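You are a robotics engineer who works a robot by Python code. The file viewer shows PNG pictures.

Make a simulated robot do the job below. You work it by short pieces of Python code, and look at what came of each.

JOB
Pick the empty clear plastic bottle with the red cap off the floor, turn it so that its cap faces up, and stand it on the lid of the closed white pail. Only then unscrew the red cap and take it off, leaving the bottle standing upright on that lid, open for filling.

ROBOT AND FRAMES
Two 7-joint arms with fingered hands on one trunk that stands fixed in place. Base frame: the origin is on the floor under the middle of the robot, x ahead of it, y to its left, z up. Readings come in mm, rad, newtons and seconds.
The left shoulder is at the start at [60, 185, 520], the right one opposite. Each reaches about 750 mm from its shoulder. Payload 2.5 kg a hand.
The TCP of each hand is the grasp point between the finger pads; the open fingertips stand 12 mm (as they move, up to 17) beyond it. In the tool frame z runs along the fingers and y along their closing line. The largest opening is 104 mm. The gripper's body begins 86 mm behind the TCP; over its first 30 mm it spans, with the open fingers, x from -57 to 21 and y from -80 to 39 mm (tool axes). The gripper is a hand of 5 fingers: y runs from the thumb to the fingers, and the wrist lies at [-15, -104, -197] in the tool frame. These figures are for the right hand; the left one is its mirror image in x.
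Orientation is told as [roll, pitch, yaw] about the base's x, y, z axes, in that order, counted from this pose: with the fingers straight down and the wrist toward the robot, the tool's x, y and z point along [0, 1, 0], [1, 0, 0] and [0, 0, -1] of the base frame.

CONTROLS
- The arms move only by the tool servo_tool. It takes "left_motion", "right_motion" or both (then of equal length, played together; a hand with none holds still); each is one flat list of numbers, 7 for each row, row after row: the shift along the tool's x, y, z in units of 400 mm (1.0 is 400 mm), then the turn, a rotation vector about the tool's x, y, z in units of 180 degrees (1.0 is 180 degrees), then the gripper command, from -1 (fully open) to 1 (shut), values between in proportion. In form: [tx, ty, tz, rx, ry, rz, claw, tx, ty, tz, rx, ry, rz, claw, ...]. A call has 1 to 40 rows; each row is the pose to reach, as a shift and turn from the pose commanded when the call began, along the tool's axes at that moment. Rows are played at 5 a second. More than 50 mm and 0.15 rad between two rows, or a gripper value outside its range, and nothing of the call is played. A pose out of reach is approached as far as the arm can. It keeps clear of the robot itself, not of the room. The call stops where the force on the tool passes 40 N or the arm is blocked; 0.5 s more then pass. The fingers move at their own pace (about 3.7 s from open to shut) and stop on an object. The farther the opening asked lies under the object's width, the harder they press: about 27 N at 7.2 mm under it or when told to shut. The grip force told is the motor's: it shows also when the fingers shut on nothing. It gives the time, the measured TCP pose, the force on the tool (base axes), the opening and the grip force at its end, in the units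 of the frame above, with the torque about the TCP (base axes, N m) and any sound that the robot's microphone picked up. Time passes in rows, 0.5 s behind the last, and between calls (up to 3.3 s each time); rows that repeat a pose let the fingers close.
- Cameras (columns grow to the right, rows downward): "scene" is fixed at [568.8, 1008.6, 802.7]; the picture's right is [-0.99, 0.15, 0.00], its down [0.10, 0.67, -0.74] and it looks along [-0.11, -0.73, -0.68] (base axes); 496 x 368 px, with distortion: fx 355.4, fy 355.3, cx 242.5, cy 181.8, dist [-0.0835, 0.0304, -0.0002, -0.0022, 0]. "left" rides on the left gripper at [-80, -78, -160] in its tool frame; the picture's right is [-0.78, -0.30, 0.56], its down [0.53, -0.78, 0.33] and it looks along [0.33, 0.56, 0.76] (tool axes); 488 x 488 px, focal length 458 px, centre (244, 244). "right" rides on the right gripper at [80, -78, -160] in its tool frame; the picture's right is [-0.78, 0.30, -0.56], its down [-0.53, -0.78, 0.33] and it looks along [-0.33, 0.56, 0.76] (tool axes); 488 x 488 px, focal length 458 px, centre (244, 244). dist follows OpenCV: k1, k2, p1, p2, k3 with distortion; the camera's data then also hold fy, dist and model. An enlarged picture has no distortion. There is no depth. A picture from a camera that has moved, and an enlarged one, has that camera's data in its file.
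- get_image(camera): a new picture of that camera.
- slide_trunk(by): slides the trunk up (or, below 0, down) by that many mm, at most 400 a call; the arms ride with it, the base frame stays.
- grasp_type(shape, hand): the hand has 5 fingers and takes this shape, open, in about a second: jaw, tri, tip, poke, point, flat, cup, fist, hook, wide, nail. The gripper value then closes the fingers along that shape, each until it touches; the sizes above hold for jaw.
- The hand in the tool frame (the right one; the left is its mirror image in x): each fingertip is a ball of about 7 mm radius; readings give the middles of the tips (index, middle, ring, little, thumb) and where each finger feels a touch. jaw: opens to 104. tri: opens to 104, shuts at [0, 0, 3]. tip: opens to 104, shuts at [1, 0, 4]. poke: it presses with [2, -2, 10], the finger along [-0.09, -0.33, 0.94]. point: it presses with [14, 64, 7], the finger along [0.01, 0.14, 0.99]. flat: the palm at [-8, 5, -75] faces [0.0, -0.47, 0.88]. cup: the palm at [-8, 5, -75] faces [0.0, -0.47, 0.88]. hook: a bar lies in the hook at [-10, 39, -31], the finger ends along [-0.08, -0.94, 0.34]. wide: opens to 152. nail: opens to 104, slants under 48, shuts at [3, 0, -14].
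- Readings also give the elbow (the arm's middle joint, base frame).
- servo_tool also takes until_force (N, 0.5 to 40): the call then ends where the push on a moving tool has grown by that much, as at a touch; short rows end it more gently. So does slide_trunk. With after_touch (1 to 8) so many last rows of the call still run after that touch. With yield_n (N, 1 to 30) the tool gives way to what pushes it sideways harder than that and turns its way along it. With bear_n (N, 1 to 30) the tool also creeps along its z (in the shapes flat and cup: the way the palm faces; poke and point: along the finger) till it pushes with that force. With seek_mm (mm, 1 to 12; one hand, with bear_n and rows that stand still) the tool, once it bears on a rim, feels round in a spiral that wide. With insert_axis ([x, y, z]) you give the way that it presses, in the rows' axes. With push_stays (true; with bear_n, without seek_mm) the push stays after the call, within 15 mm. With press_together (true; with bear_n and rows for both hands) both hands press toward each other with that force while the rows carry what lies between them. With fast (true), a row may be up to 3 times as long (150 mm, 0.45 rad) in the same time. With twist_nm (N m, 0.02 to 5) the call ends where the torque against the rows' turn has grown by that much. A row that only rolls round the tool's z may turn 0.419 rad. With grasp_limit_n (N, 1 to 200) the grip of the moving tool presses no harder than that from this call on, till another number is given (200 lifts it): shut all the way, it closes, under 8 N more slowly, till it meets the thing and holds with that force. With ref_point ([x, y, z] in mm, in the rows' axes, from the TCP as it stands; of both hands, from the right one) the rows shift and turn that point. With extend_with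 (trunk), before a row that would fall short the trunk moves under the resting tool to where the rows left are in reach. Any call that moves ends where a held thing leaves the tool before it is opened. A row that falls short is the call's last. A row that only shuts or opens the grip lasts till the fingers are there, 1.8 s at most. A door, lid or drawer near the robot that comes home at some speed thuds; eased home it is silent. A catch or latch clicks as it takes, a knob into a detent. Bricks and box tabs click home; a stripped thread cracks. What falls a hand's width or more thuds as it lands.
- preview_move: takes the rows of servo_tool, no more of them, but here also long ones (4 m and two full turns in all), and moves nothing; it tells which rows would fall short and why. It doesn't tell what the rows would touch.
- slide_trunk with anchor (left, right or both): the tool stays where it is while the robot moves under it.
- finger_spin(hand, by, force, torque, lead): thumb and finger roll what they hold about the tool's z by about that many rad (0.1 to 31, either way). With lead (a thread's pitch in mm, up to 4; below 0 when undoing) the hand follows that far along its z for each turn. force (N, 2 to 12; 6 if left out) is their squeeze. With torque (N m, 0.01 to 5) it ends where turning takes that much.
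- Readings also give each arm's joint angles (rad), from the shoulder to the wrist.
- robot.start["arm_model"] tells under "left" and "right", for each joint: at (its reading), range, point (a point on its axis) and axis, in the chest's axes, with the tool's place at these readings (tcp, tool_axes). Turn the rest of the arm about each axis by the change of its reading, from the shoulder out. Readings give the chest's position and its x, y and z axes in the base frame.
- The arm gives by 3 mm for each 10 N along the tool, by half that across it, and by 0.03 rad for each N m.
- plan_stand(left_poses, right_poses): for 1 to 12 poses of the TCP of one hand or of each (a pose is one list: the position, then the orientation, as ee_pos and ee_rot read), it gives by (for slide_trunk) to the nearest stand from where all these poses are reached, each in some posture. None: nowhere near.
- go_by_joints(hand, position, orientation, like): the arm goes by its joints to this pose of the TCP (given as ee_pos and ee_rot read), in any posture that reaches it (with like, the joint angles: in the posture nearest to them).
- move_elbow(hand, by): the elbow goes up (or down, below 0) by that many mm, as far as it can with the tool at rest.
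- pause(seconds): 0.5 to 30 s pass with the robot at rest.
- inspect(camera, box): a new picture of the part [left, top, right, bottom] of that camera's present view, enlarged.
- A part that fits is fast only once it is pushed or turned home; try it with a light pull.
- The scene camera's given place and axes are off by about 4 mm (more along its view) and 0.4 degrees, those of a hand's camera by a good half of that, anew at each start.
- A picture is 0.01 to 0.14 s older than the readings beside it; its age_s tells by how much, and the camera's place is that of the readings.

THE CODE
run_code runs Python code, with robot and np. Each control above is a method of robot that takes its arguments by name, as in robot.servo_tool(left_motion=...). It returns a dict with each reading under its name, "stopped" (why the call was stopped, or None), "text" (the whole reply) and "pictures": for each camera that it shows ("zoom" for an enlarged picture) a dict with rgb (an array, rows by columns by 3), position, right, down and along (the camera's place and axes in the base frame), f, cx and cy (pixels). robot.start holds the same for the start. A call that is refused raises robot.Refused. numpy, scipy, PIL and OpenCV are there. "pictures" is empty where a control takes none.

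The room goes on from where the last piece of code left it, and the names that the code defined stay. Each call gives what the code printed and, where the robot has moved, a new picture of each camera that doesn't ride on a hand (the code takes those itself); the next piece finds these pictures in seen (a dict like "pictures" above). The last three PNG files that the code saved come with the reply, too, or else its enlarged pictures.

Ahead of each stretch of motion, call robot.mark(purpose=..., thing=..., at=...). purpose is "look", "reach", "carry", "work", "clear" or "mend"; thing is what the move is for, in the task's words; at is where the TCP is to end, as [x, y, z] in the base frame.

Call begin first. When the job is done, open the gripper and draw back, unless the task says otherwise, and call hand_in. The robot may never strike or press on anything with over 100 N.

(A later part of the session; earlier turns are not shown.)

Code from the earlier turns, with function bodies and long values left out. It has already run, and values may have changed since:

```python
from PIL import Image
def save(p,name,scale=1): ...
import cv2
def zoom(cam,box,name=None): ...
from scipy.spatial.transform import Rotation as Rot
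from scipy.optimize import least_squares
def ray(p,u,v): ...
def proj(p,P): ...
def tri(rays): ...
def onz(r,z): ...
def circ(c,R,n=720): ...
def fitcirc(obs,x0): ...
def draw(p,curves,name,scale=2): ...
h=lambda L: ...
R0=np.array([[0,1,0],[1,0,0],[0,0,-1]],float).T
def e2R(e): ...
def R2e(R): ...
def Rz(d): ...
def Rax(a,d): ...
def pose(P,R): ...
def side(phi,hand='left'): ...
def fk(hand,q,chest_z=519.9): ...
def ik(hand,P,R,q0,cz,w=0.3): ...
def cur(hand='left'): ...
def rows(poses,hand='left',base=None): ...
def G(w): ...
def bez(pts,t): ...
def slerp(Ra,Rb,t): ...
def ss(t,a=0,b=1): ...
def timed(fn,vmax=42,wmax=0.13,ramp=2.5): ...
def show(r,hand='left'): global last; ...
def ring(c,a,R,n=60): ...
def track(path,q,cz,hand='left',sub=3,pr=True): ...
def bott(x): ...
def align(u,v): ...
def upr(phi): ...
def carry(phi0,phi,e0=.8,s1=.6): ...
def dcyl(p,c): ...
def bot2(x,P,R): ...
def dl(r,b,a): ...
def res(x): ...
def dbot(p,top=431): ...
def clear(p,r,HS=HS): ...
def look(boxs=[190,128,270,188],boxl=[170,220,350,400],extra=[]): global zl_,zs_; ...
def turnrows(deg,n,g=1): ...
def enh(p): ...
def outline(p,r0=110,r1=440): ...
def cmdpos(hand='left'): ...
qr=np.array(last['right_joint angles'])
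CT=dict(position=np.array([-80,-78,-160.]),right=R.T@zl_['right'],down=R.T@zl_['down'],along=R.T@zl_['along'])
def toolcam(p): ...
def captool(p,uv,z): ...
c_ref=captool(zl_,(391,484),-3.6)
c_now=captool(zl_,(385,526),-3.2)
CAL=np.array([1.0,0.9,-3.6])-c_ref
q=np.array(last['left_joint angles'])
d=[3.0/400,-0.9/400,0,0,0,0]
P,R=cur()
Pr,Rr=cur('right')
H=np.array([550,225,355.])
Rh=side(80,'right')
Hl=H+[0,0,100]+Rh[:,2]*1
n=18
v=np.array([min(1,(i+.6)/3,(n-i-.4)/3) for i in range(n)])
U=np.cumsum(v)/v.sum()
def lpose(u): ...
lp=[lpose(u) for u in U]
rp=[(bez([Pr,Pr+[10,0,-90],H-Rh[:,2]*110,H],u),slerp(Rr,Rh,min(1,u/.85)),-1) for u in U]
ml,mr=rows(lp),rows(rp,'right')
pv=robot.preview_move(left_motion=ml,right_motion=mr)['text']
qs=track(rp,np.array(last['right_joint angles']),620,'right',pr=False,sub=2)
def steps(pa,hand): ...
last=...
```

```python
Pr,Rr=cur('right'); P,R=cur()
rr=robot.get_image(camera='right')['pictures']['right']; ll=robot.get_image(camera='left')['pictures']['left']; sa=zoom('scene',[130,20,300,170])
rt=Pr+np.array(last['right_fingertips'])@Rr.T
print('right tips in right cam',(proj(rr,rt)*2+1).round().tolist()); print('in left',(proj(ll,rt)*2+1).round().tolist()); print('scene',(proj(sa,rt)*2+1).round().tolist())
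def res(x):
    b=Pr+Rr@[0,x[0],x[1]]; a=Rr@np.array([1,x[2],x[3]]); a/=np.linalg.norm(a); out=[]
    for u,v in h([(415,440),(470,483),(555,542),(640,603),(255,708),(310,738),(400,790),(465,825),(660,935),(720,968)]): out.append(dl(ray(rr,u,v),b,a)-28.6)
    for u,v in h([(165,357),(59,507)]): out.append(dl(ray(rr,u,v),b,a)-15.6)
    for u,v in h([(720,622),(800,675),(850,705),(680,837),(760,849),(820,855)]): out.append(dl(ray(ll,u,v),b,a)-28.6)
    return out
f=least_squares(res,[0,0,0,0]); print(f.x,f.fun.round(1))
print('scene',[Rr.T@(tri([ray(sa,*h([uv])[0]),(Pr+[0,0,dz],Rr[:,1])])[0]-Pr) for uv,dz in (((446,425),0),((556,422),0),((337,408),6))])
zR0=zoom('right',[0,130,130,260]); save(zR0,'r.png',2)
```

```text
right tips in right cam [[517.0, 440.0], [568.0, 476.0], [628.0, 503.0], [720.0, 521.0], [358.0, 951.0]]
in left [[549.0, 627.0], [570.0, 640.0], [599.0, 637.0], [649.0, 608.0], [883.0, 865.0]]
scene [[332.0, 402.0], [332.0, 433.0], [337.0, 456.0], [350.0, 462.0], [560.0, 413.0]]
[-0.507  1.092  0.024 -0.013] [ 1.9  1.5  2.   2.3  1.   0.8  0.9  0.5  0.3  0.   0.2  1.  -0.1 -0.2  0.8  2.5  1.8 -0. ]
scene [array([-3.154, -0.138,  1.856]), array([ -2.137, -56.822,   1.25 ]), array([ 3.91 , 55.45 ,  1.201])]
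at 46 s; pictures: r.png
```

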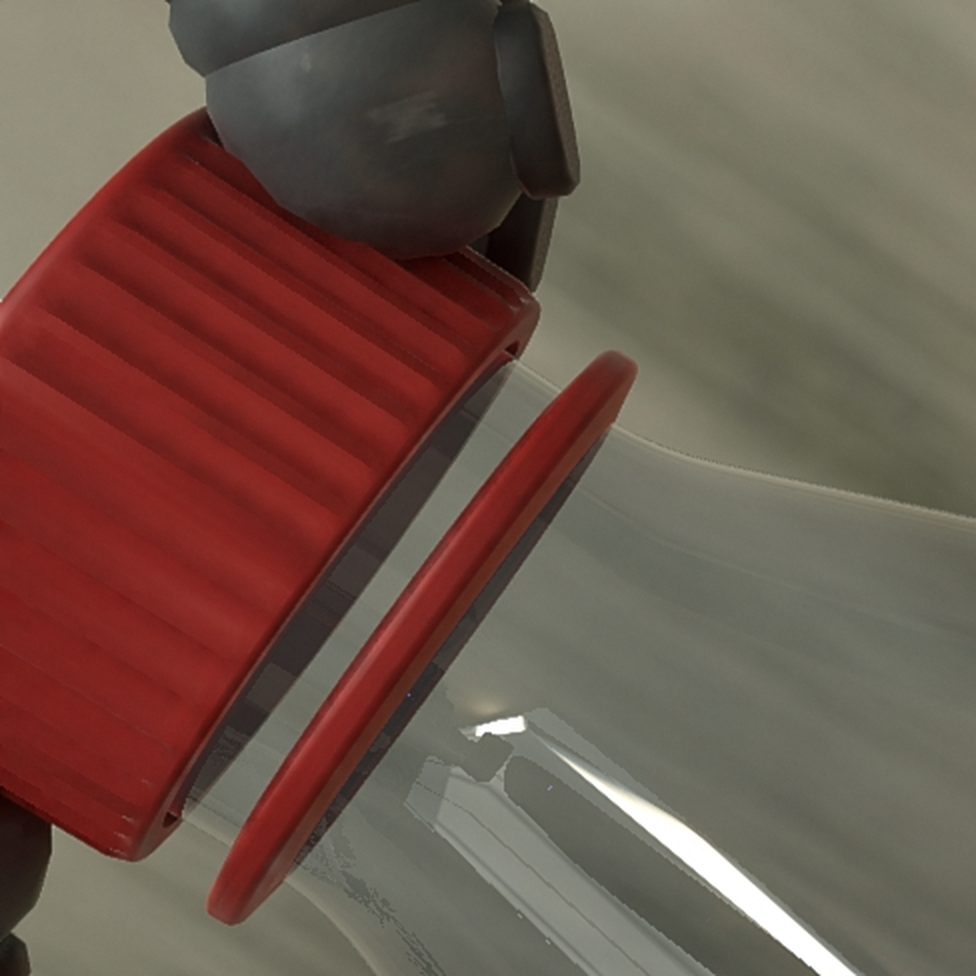

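```python
robot.mark(purpose='reach',thing='clear plastic bottle',at=[549.,224.,355.])
z6=[0,0,0,0,0,0]
last=robot.servo_tool(right_motion=z6+[G(64)]+(z6+[1])*5,grasp_limit_n=24); print(last['text'])
zR1=zoom('right',[0,130,130,260]); save(zR1,'r.png',2)
save(zoom('scene',[130,20,300,170]),'a.png',2)
```

```text
t: 48.8
left_ee_pos: [550.6, 226.2, 454.8]
left_ee_rot: [-0.004, -0.004, -0.696]
left_wrist_force: [1.2, -0.6, -0.5]
left_mean force: [0.52, -0.32, -0.43]
left_wrist_torque: [0.04, 0.0, 0.02]
left_grip_width: 27.7
left_grasp_force: 11.5
left_shape: tri
left_fingertips: [[-9.2, 20.2, 4.1], [8.8, 20.4, 4.2], [24.9, -3.0, -65.0], [36.8, -5.4, -69.8], [0.0, -19.5, 2.5]]
left_touch: [[-7.7, 15.6, 2.7], [6.3, 15.7, 2.3], -, -, [-1.6, -13.8, 1.0]]
left_joint angles: [0.969, 0.401, -0.065, 1.349, 0.806, -1.775, -0.529]
left_elbow: [274.9, 291.4, 496.7]
right_ee_pos: [548.6, 225.2, 354.0]
right_ee_rot: [1.568, -0.009, -0.172]
right_wrist_force: [-1.9, 0.9, 0.0]
right_mean force: [-0.49, 0.28, 0.06]
right_wrist_torque: [-0.05, -0.18, 0.0]
right_grip_width: 44.9
right_grasp_force: 24.1
right_shape: jaw
right_fingertips: [[5.9, 29.4, 3.9], [-11.2, 30.5, 3.9], [-28.2, 30.1, 0.5], [-42.8, 29.3, -12.5], [0.6, -33.3, 2.7]]
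right_touch: [[5.1, 25.8, 3.3], [-11.4, 25.5, 2.6], [-26.3, 25.9, -1.0], [-43.2, 23.1, -10.7], [0.5, -29.1, -1.1]]
right_joint angles: [0.681, -0.192, -0.988, 0.724, 0.62, 0.272, 1.424]
right_elbow: [232.6, -115.0, 424.4]
right joints allow a turn about the tool's z of: [0.175, 0.0]
trunk travel left (down, up): [-176.0, 674.0]
chest position: [1.7, 0.4, 621.5]
chest axes: [[1.0, 0.0, -0.0043], [0.0, 1.0, -0.0017], [0.0043, 0.0017, 1.0]]
at 49 s; pictures: scene, r.png, a.png
```

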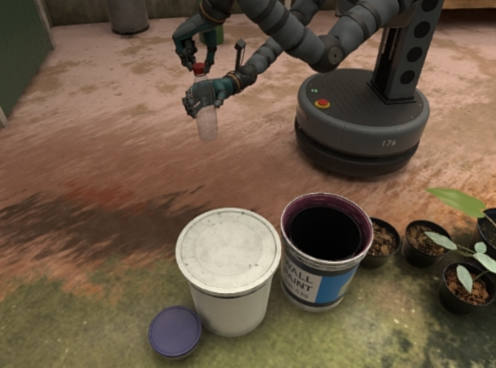

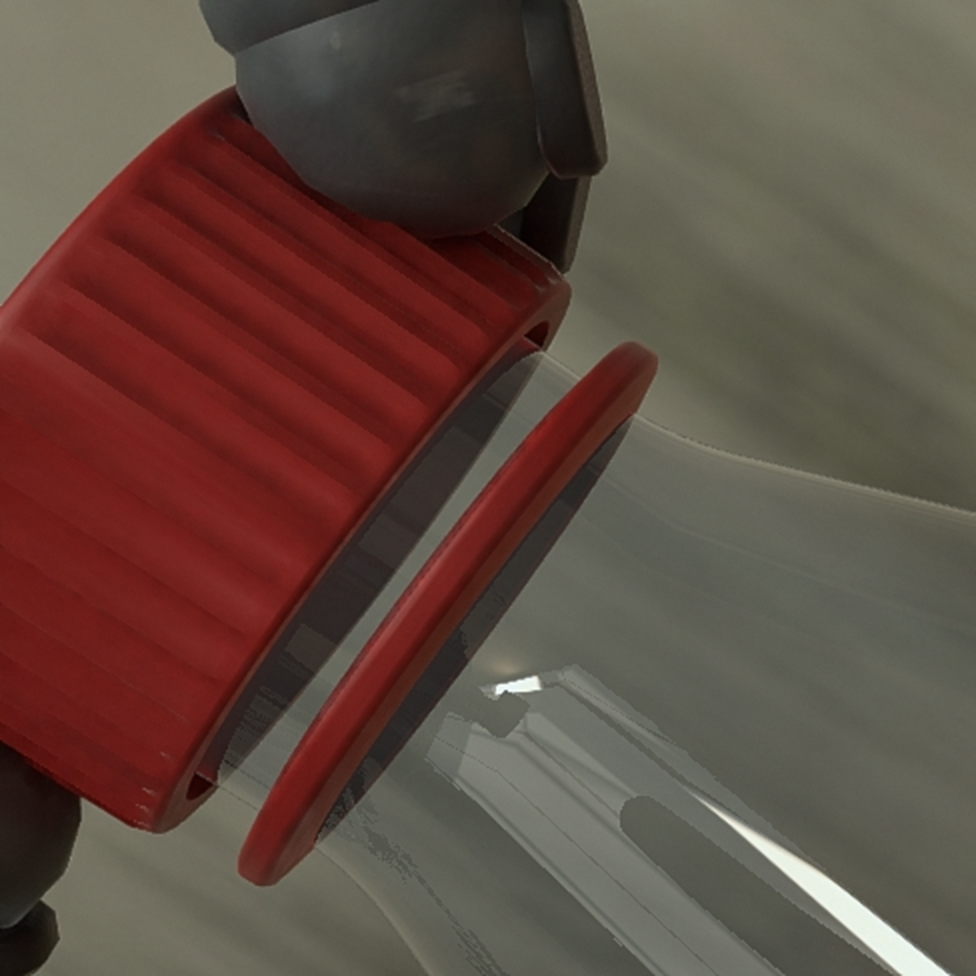

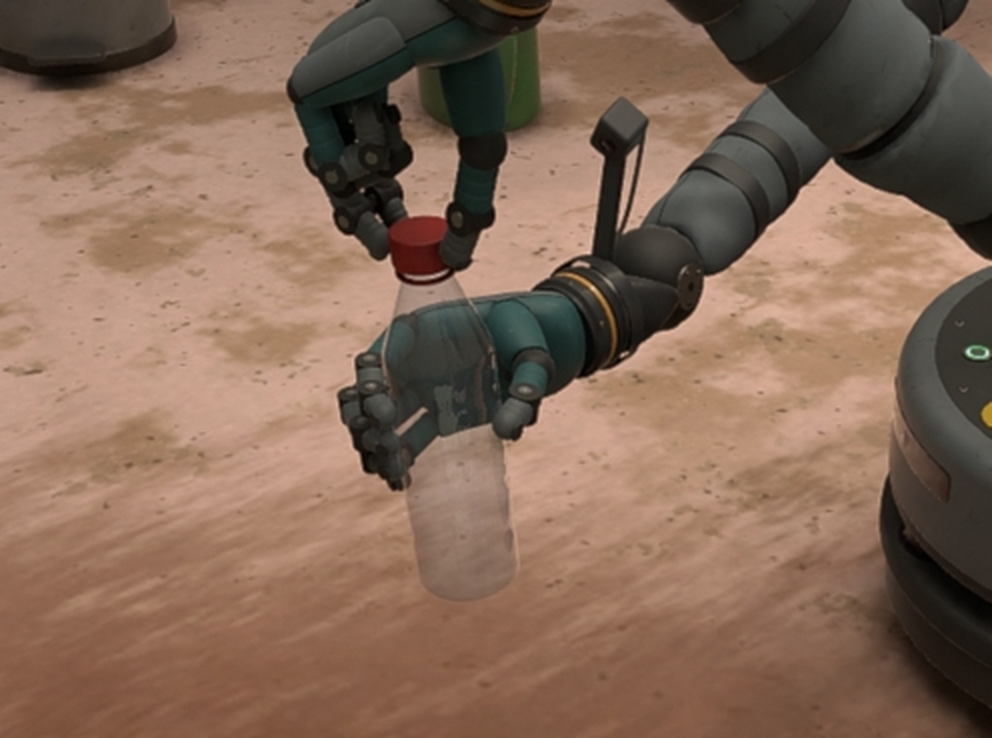

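```python
def brief(r):
    global last; last=r
    for x in r['text'].split('\n'):
        if not any(k in x for k in ('elbow','chest','trunk travel','_shape','joints allow')): print(x)
print(robot.preview_move(left_motion=turnrows(105,10))['text'].split('\n')[0])
robot.mark(purpose='work',thing='red cap',at=[550.,226.,455.])
brief(robot.servo_tool(left_motion=turnrows(35,6),grasp_limit_n=18))
zR2=zoom('right',[0,130,130,260]); save(zR2,'r.png',2)
save(zoom('left',[160,230,370,440]),'l.png',2)
```

```text
every row is in reach
t: 50.6
left_ee_pos: [549.6, 227.3, 456.4]
left_ee_rot: [-0.006, -0.001, -0.079]
left_wrist_force: [0.2, -0.3, -0.1]
left_wrist_torque: [-0.03, 0.07, -0.02]
left_grip_width: 24.5
left_grasp_force: 17.9
left_fingertips: [[-8.0, 20.3, 3.4], [8.8, 17.5, 3.2], [24.9, -3.0, -65.0], [36.8, -5.4, -69.8], [-5.9, -18.9, 2.1]]
left_touch: [[-7.1, 17.6, 3.6], [5.7, 13.5, 1.9], -, -, [-4.3, -14.0, 2.0]]
left_joint angles: [0.871, 0.344, -0.112, 1.616, 0.421, -1.789, 0.075]
right_ee_pos: [548.9, 224.8, 353.9]
right_ee_rot: [1.567, -0.006, -0.167]
right_wrist_force: [0.0, 0.5, -0.4]
right_wrist_torque: [-0.02, -0.02, 0.02]
right_grip_width: 44.1
right_grasp_force: 24.6
right_fingertips: [[5.9, 29.4, 3.9], [-11.5, 29.4, 3.8], [-27.8, 28.6, 0.4], [-42.8, 29.3, -12.5], [0.6, -33.3, 2.7]]
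right_touch: [[6.0, 25.4, 3.5], [-9.8, 24.9, 3.1], [-26.1, 24.8, -0.5], [-41.6, 23.0, -11.3], [-0.1, -28.4, -1.3]]
right_joint angles: [0.688, -0.188, -0.997, 0.724, 0.621, 0.269, 1.436]
at 51 s; pictures: scene, r.png, l.png
```

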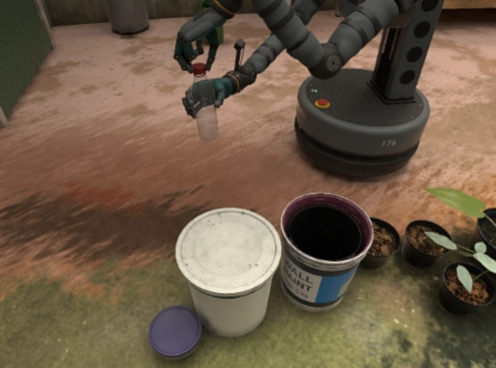

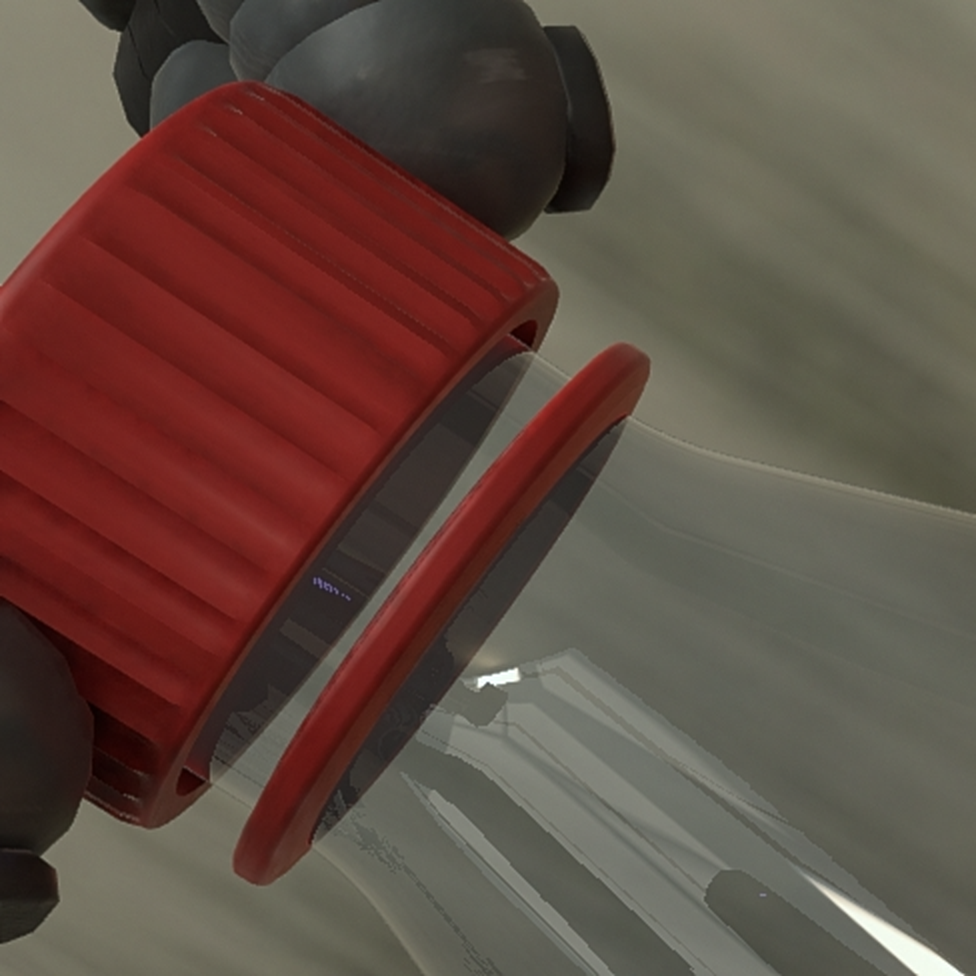

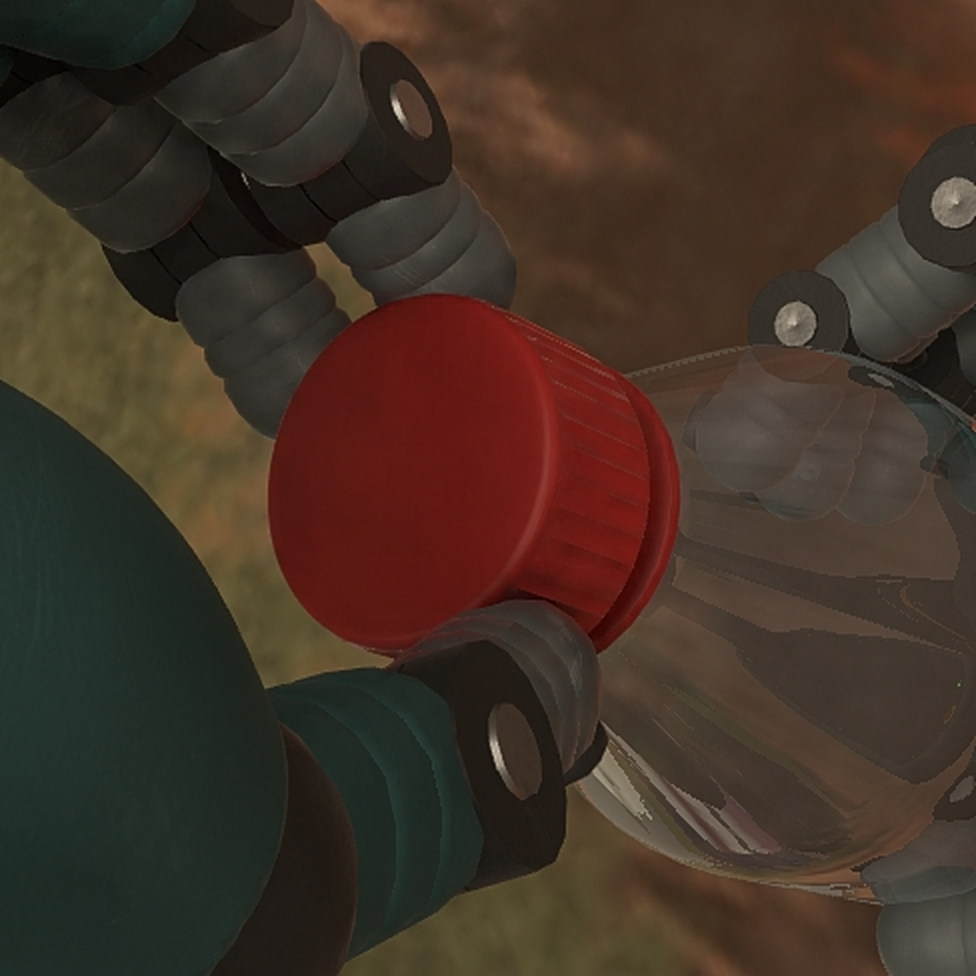

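```python
robot.mark(purpose='clear',thing='clear plastic bottle',at=[549.,225.,354.])
brief(robot.servo_tool(left_motion=z6+[1],right_motion=z6+[G(92)],grasp_limit_n=12))
rr=robot.get_image(camera='right')['pictures']['right']; ll=robot.get_image(camera='left')['pictures']['left']; sa=zoom('scene',[130,20,300,170])
P,R=cur(); ex=[circ(P+[0,0,3-d],r_,60) for d,r_ in ((0,15.8),(66,29.5),(203,28.5))]
draw(rr,ex,'r.png'); draw(ll,ex,'l.png'); draw(sa,ex,'a.png')
```

```text
t: 52.2
left_ee_pos: [549.4, 227.2, 456.1]
left_ee_rot: [-0.002, -0.005, -0.08]
left_wrist_force: [-0.1, 0.3, -0.2]
left_mean force: [-0.13, -0.36, -0.38]
left_wrist_torque: [0.02, -0.01, -0.01]
left_grip_width: 27.4
left_grasp_force: 12.0
left_fingertips: [[-8.0, 20.1, 3.4], [8.6, 19.1, 2.7], [24.9, -3.0, -65.0], [36.8, -5.4, -69.8], [-0.9, -19.4, 2.2]]
left_touch: [[-5.5, 16.6, 2.9], [7.6, 15.3, 3.0], -, -, [-0.4, -13.5, 1.3]]
left_joint angles: [0.866, 0.344, -0.113, 1.621, 0.419, -1.785, 0.073]
right_ee_pos: [548.9, 225.1, 353.9]
right_ee_rot: [1.571, -0.004, -0.175]
right_wrist_force: [0.7, 0.5, -0.2]
right_mean force: [0.22, 0.24, -0.1]
right_wrist_torque: [-0.02, 0.01, 0.01]
right_grip_width: 92.3
right_grasp_force: 0.1
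right_fingertips: [[6.3, 52.9, 3.9], [-10.5, 53.3, 4.6], [-28.4, 53.7, 0.4], [-43.7, 53.8, -17.0], [0.0, -55.2, 3.0]]
right_joint angles: [0.682, -0.192, -0.988, 0.724, 0.621, 0.269, 1.428]
at 52 s; pictures: scene, r.png, l.png, a.png
```

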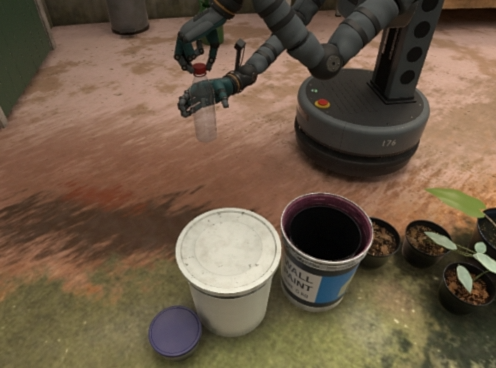

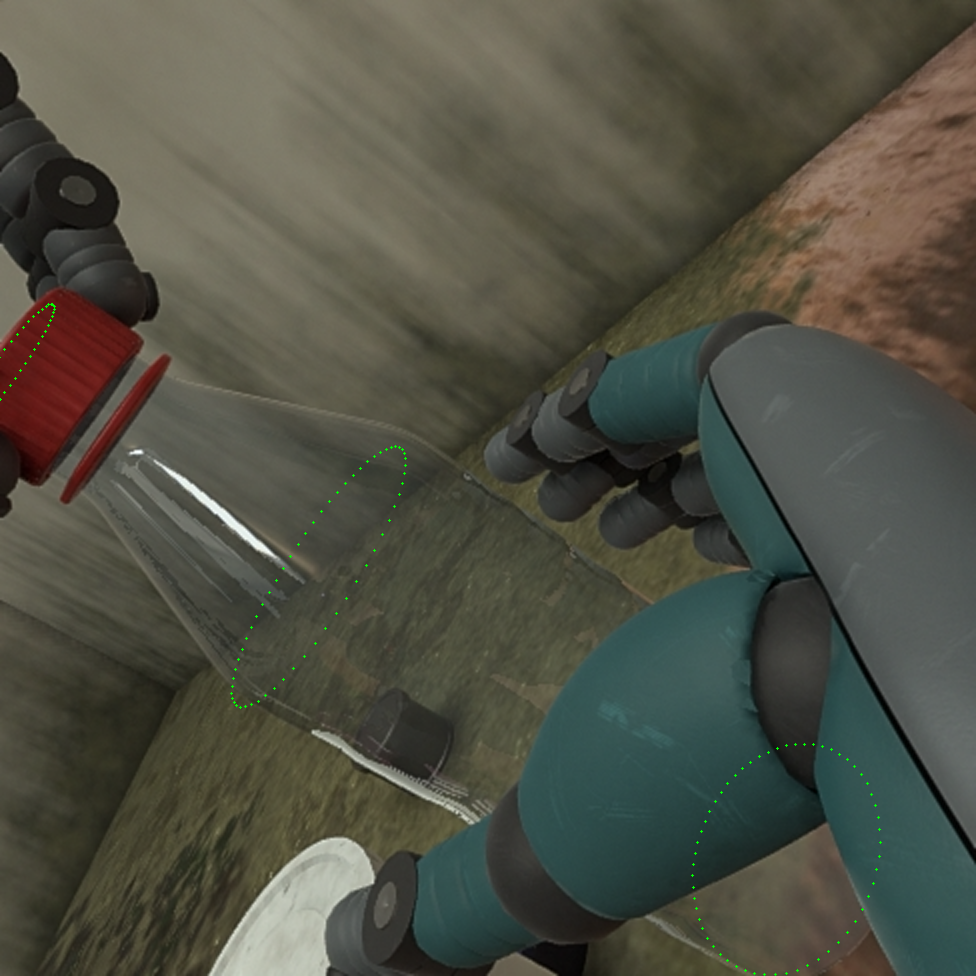

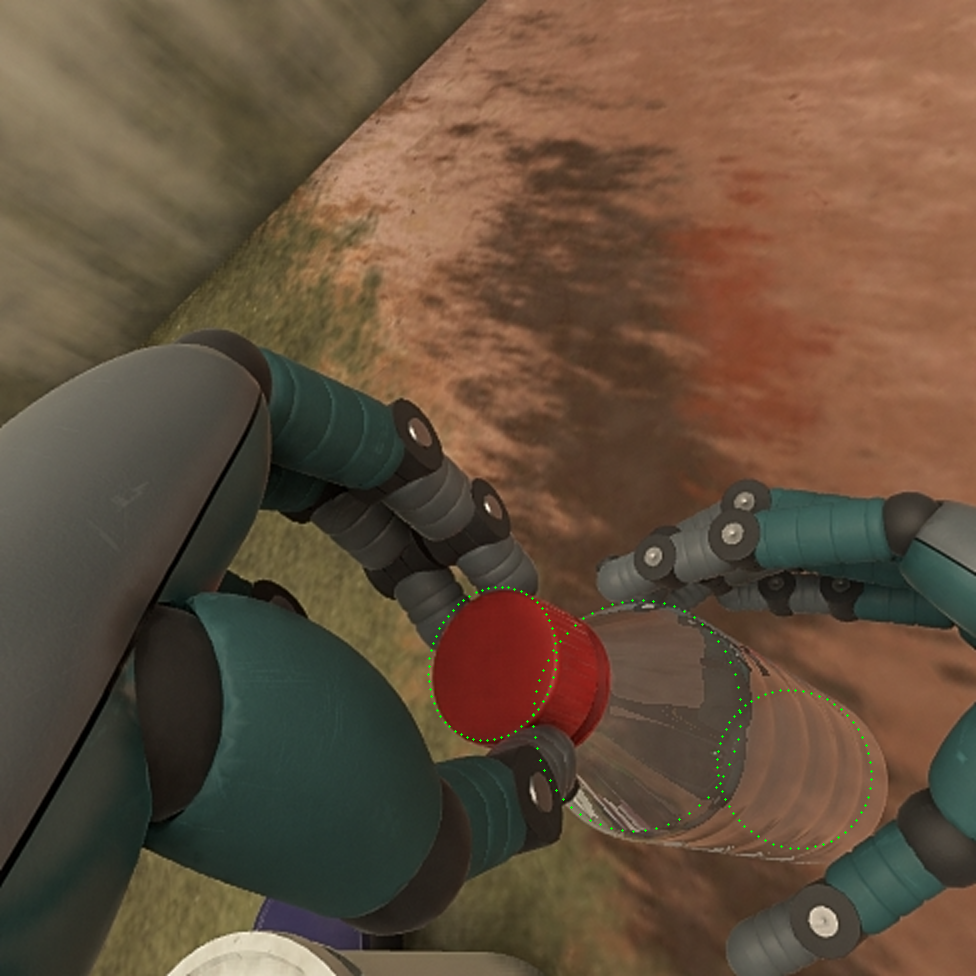

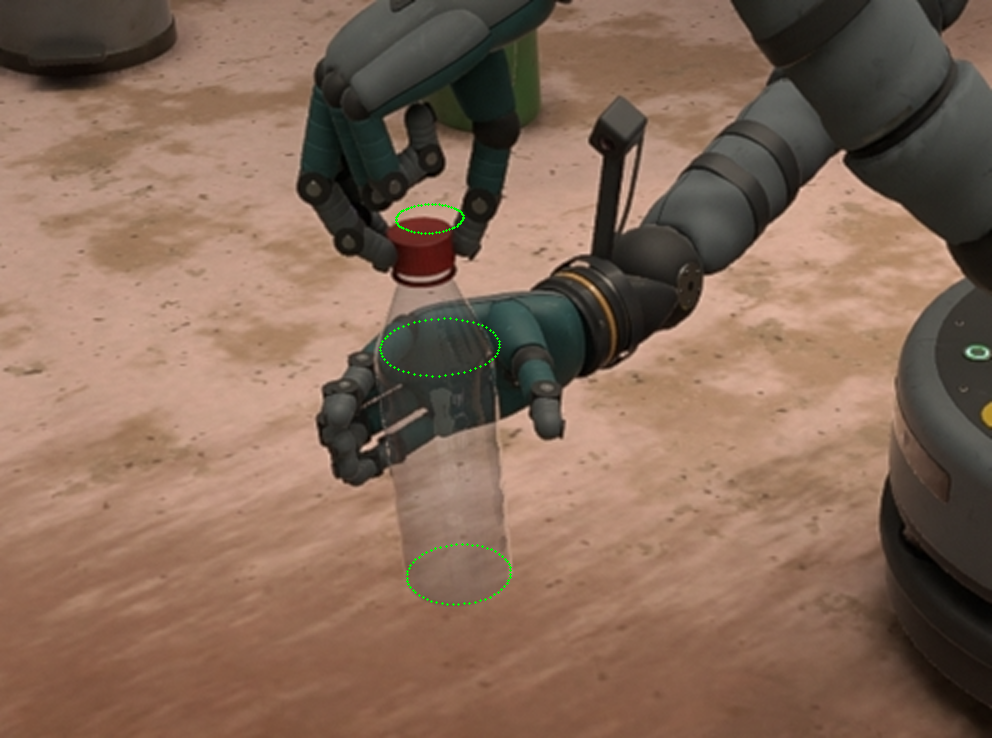

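```python
P,R=cur(); Pr,Rr=cur('right')
dt=np.array([-2.5,-3.5,203.]); dt/=np.linalg.norm(dt)
Re=Rz(8)@R0; Re=align(Re@dt,np.array([0,0,-1.]))@Re
Pe=np.array([519,547,434.])
n=15; v=np.array([min(1,(i+.6)/3,(n-i-.4)/4) for i in range(n)]); U=np.cumsum(v)/v.sum()
def lpose(u):
    p=bez([P,P+Rh[:,2]*120,Pe+[8,-70,0],Pe],min(1,u/.93)); p[2]=P[2]+(Pe[2]-P[2])*ss(u,.78,1.03)/ss(1,.78,1.03)
    return p,slerp(R,Re,u),1
lp=[lpose(u) for u in U]
rp=[(Pr+(-Rh[:,2]*150+[-30,0,0])*ss(i+1,0,11),Rr,G(92)) for i in range(n)]
print(np.array([p for p,_,_ in lp]).round().tolist())
ml,mr=rows(lp),rows(rp,'right'); pv=robot.preview_move(left_motion=ml,right_motion=mr)['text']; print(pv.split('\n')[0],steps(lp,'left'))
if pv.startswith('every row'):
    robot.mark(purpose='carry',thing='clear plastic bottle',at=[519.,547.,427.])
    brief(robot.servo_tool(left_motion=ml,right_motion=mr))
    if last['stopped'] is None:
        P,R=cur()
        show(robot.servo_tool(left_motion=rows([(P-[0,0,d],R,1) for d in (2,4,6,8,10,12)]),until_force=2))
    ll=robot.get_image(camera='left')['pictures']['left']; sa=zoom('scene',[170,140,300,256])
    P,R=cur(); ex=[circ(P+[0,0,3-d],r_,60) for d,r_ in ((0,15.8),(66,29.5),(203,28.5))]
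    draw(ll,ex,'l.png'); draw(sa,ex,'a.png')
```

```text
[[550.0, 234.0, 456.0], [553.0, 251.0, 456.0], [555.0, 280.0, 456.0], [555.0, 313.0, 456.0], [553.0, 346.0, 456.0], [549.0, 379.0, 456.0], [544.0, 410.0, 456.0], [539.0, 440.0, 456.0], [533.0, 469.0, 456.0], [528.0, 496.0, 456.0], [523.0, 520.0, 454.0], [520.0, 539.0, 446.0], [519.0, 547.0, 438.0], [519.0, 547.0, 435.0], [519.0, 547.0, 434.0]]
every row is in reach (np.float64(33.22804566953561), 0.018844604112408157)
t: 56.3
left_ee_pos: [521.2, 546.0, 432.6]
left_ee_rot: [0.012, -0.013, 0.134]
left_wrist_force: [-0.1, -0.3, -0.5]
left_wrist_torque: [0.0, -0.01, -0.02]
left_grip_width: 27.3
left_grasp_force: 12.5
left_fingertips: [[-8.0, 20.2, 2.7], [7.5, 19.7, 4.1], [24.9, -3.0, -65.0], [36.8, -5.4, -69.8], [0.5, -19.8, 2.1]]
left_touch: [[-6.7, 16.3, 3.4], [5.7, 15.1, 3.2], -, -, [0.9, -13.7, 2.2]]
left_joint angles: [1.066, 0.82, 0.129, 0.761, 0.59, -1.396, -0.527]
right_ee_pos: [494.3, 77.8, 355.9]
right_ee_rot: [1.571, -0.004, -0.175]
right_wrist_force: [-0.4, 0.5, 0.2]
right_wrist_torque: [0.01, -0.01, -0.04]
right_grip_width: 92.3
right_grasp_force: 0.1
right_fingertips: [[6.3, 52.9, 3.9], [-10.5, 53.3, 4.6], [-28.4, 53.7, 0.4], [-43.7, 53.8, -17.0], [0.0, -55.2, 3.0]]
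right_joint angles: [0.407, 0.384, -0.937, 1.477, 0.878, 0.134, 1.246]
t: 57.9
left_ee_pos: [521.4, 546.2, 426.7]
left_ee_rot: [0.012, -0.013, 0.134]
left_wrist_force: [0.1, 0.1, 0.4]
left_wrist_torque: [-0.01, -0.03, 0.0]
left_grip_width: 27.8
left_grasp_force: 11.9
left_shape: tri
left_fingertips: [[-8.0, 20.2, 2.7], [9.2, 18.8, 2.9], [24.9, -3.0, -65.0], [36.8, -5.4, -69.8], [-0.9, -20.2, 2.1]]
left_touch: [[-7.4, 15.9, 3.6], [6.0, 15.4, 2.1], -, -, [-0.8, -14.0, 2.1]]
left_joint angles: [1.051, 0.817, 0.134, 0.759, 0.595, -1.382, -0.531]
left_elbow: [227.3, 386.7, 547.9]
left joints allow a turn about the tool's z of: [0.175, -1.571]
trunk travel left (down, up): [-176.0, 674.0]
chest position: [2.9, 1.5, 619.5]
stopped in row 5 (left hand): the force on the tool changed by as much as was asked; the commanded pose now lies on the row's line, as far along as the tool got
at 58 s; pictures: scene, l.png, a.png
```

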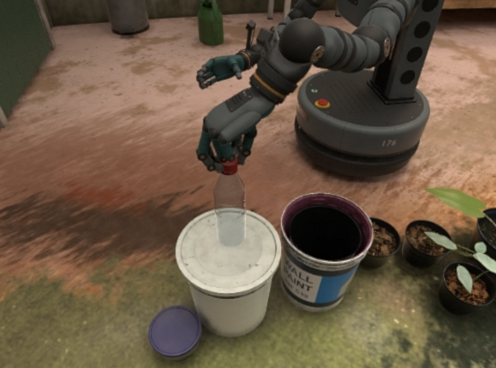

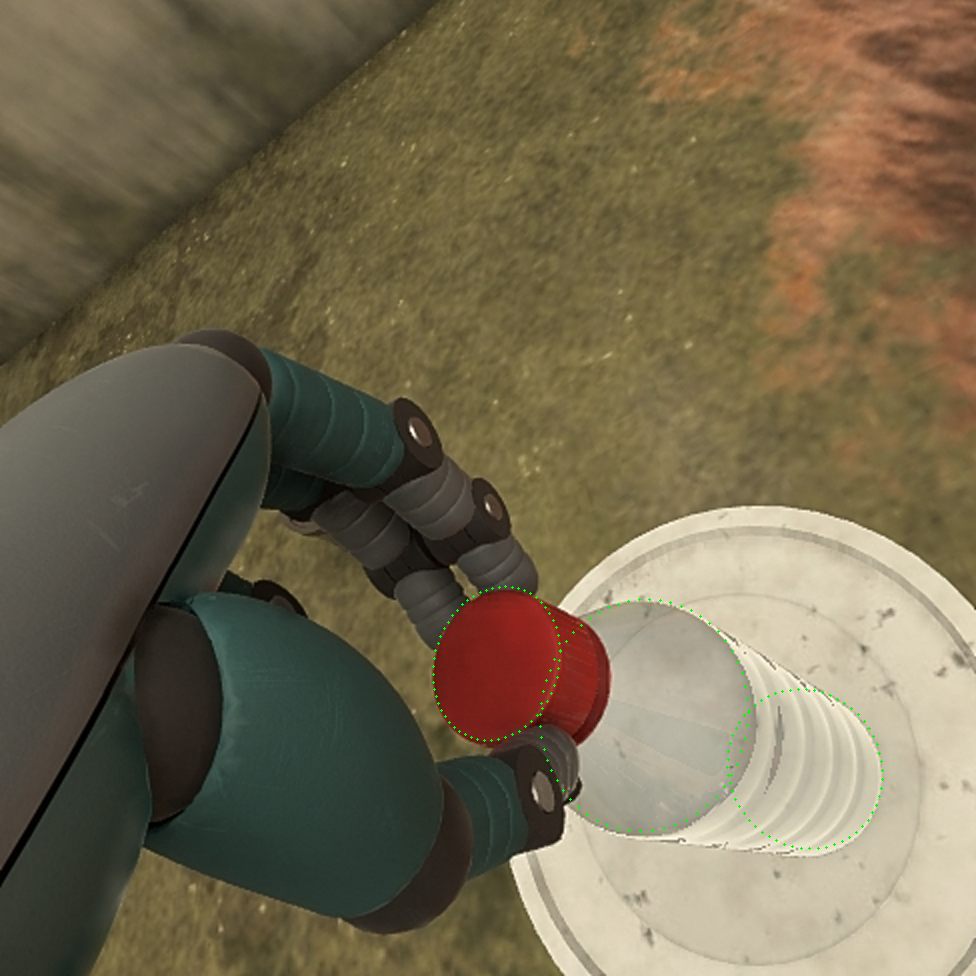

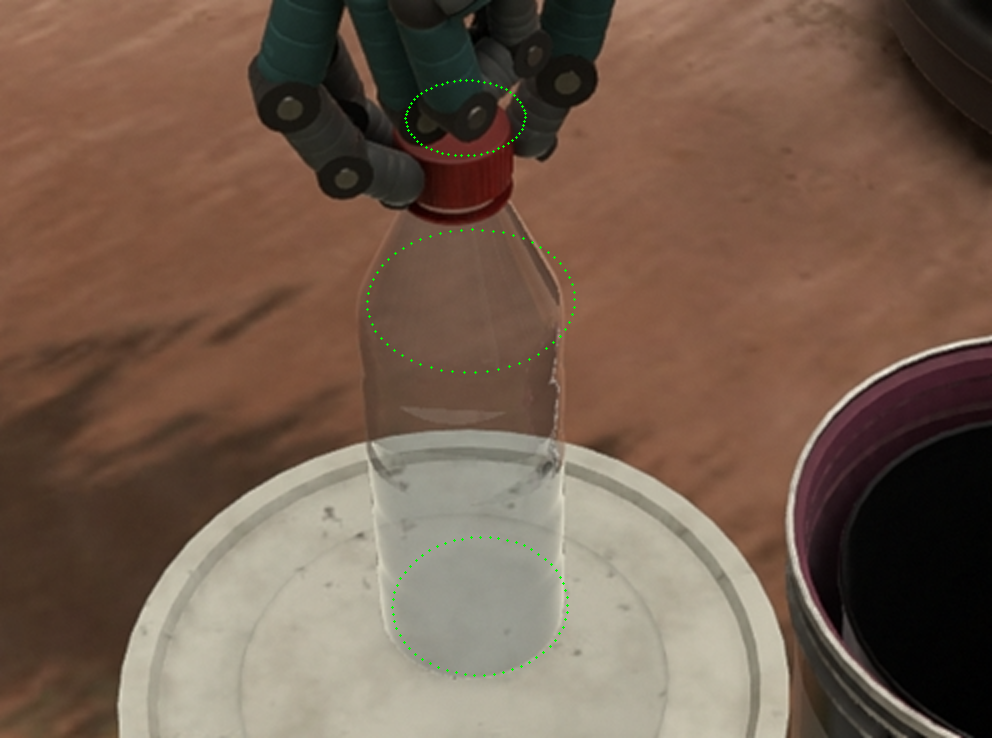

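```python
def gappics(): return zoom('left',[235,300,315,380]),zoom('scene',[205,150,260,191])
g0=gappics()
P,R=cur(); C0=cmdpos(); print(C0)
pa=[(P-[0,0,3.5],R,1),(P-[0,0,6.5],R,1),(P-[0,0,6.5],R,1)]+[(P-[0,0,6.5-.06*i],Rz(75*i/9)@R,1) for i in range(1,10)]
robot.mark(purpose='work',thing='red cap',at=[521.,546.,427.])
show(robot.servo_tool(left_motion=rows(pa),grasp_limit_n=14)); CM=(pa[-1][0],pa[-1][1]); Pax=P.copy()
g1=gappics()
Image.fromarray(np.hstack([enh(g0[0]),enh(g1[0])])).resize((1952,976),Image.BICUBIC).save('b.png')
save(zoom('scene',[170,140,300,256]),'a.png',2)
```

```text
[521.774 546.362 426.817]
t: 60.7
left_ee_pos: [522.2, 547.0, 426.4]
left_ee_rot: [0.004, -0.024, 1.443]
left_wrist_force: [-0.1, -0.1, 8.5]
left_wrist_torque: [0.06, 0.03, -0.08]
left_grip_width: 27.2
left_grasp_force: 14.4
left_shape: tri
left_fingertips: [[-8.5, 20.2, 3.5], [9.2, 18.8, 2.9], [24.9, -3.0, -65.0], [36.8, -5.4, -69.8], [1.3, -19.0, 2.0]]
left_touch: [[-7.4, 15.7, 2.6], [7.1, 15.0, 3.4], -, -, [0.9, -14.7, 2.2]]
left_joint angles: [1.147, 0.592, -0.045, 0.756, -0.267, -1.56, 0.915]
left_elbow: [273.0, 333.9, 549.2]
left joints allow a turn about the tool's z of: [1.396, -0.175]
trunk travel left (down, up): [-176.0, 674.0]
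chest position: [1.6, 0.6, 620.3]
at 61 s; pictures: scene, b.png, a.png
```

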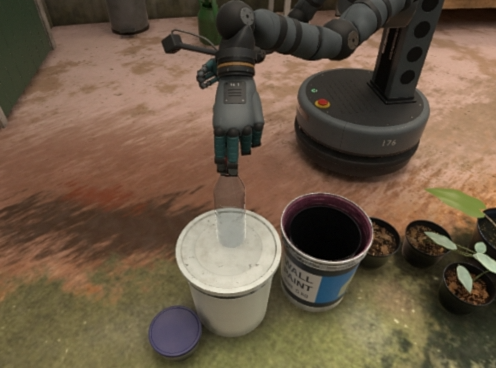

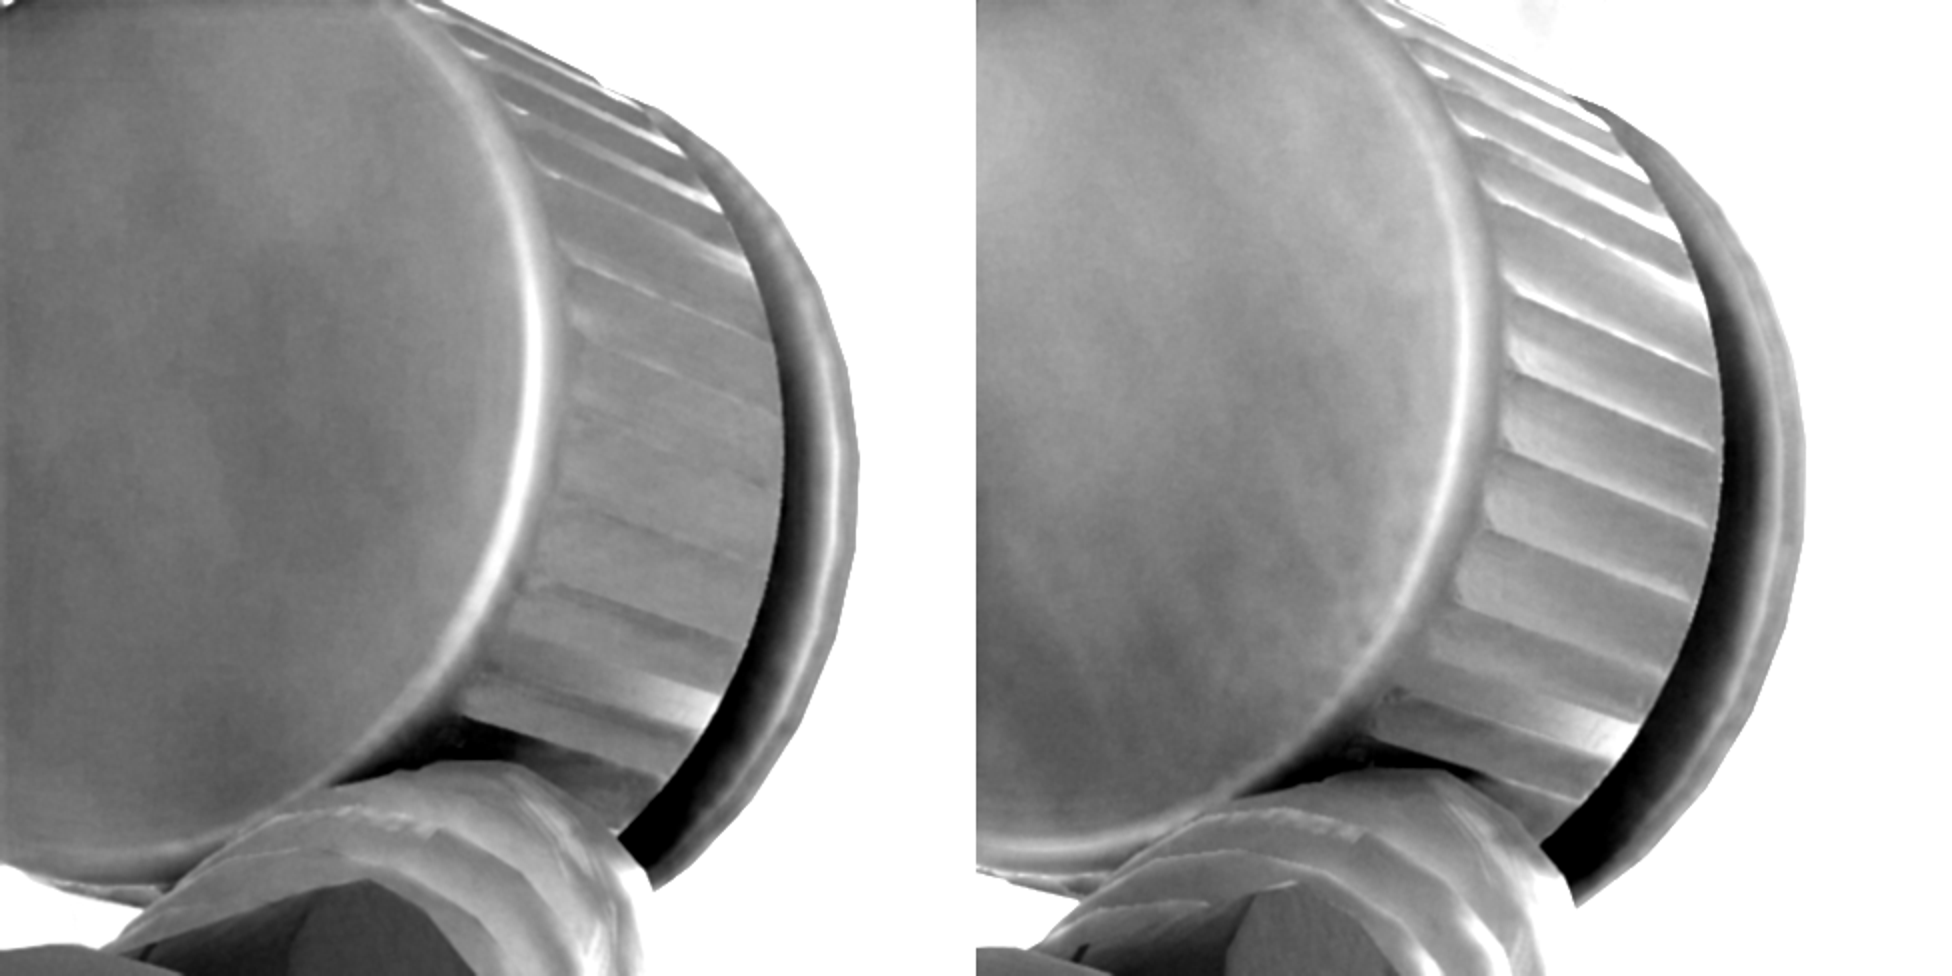

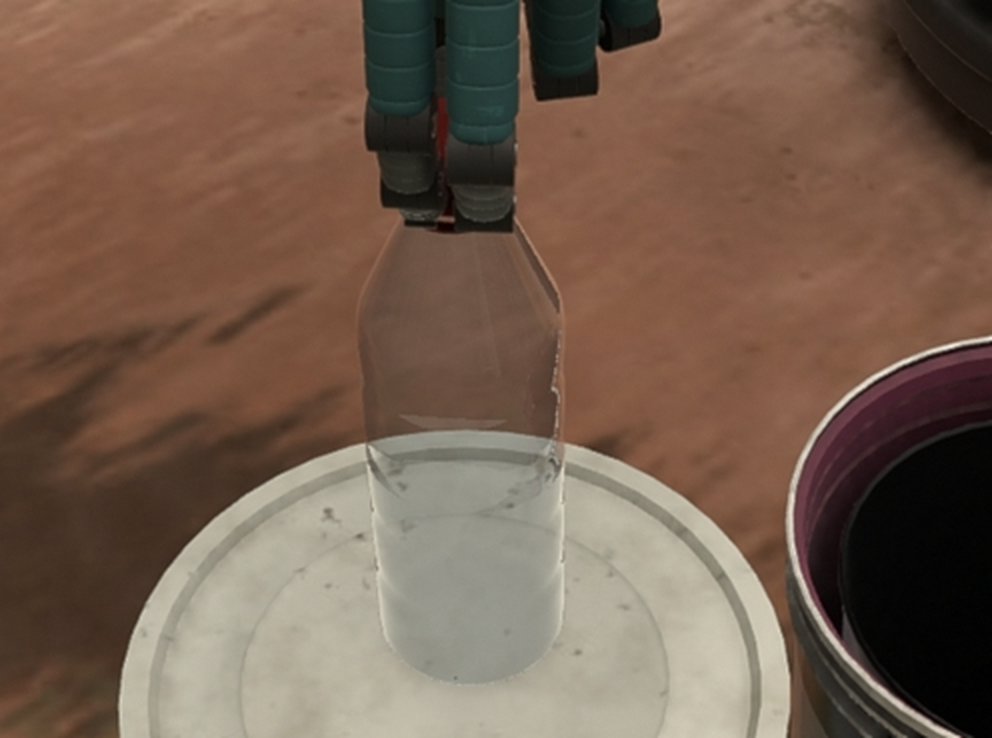

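```python
def redmask(p):
    im=cv2.GaussianBlur(p['rgb'].astype(np.float32),(0,0),1); return (im[...,0]>2.0*im[...,1])&(im[...,0]>45)
def capfeat():
    p=zoom('left',[200,280,330,410]); m=redmask(p); ys,xs=np.where(m)
    return p,np.array([np.percentile(xs,0.1),np.percentile(ys,0.1)])
pg,fg=capfeat(); print('gripped',fg)
def release_back(zfree,y0=8):
    global CM
    Pc_,Rc_=CM; Pf=np.r_[Pc_[:2],zfree]; Rb=Rz(y0)@R0
    ang=Rot.from_matrix(Rc_.T@Rb).magnitude(); pure=abs(Rc_[2,2])>0.999999; n=int(np.ceil(ang/(0.27 if pure else 0.148)))
    pa=[((Pc_+Pf)/2,Rc_,1),(Pf,Rc_,1),(Pf,Rc_,1),(Pf,Rc_,G(42))]+[(Pf,slerp(Rc_,Rb,i/n),G(42)) for i in range(1,n+1)]
    r=robot.servo_tool(left_motion=rows(pa,base=CM)); CM=(Pf,Rb); return r
def short(r):
    global last; last=r
    print({k[5:]:r[k] for k in r if k.startswith('left') and k[5:] in ('ee_pos','ee_rot','wrist_force','wrist_torque','grip_width','grasp_force','touch')},'thumb',r['left_fingertips'][4],'index',r['left_fingertips'][0],r['stopped'],[x for x in r['text'].split('\n') if not x.startswith(('left','right','chest','trunk'))])
short(release_back(427.0))
p,f_=capfeat(); print('free',f_); save(p,'l.png',2)
save(zoom('scene',[190,135,275,198]),'a.png',2)
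```

```text
gripped [53.    55.028]
{'ee_pos': [522.0, 546.0, 425.8], 'ee_rot': [-0.003, 0.002, 0.143], 'wrist_force': [-0.2, -0.8, -0.7], 'wrist_torque': [-0.02, 0.02, -0.02], 'grip_width': 43.0, 'grasp_force': 0.0} thumb [-0.5, -29.0, 2.7] index [-8.7, 28.5, 3.8] None ['t: 64.4']
free [38. 64.]
at 64 s; pictures: scene, l.png, a.png
```

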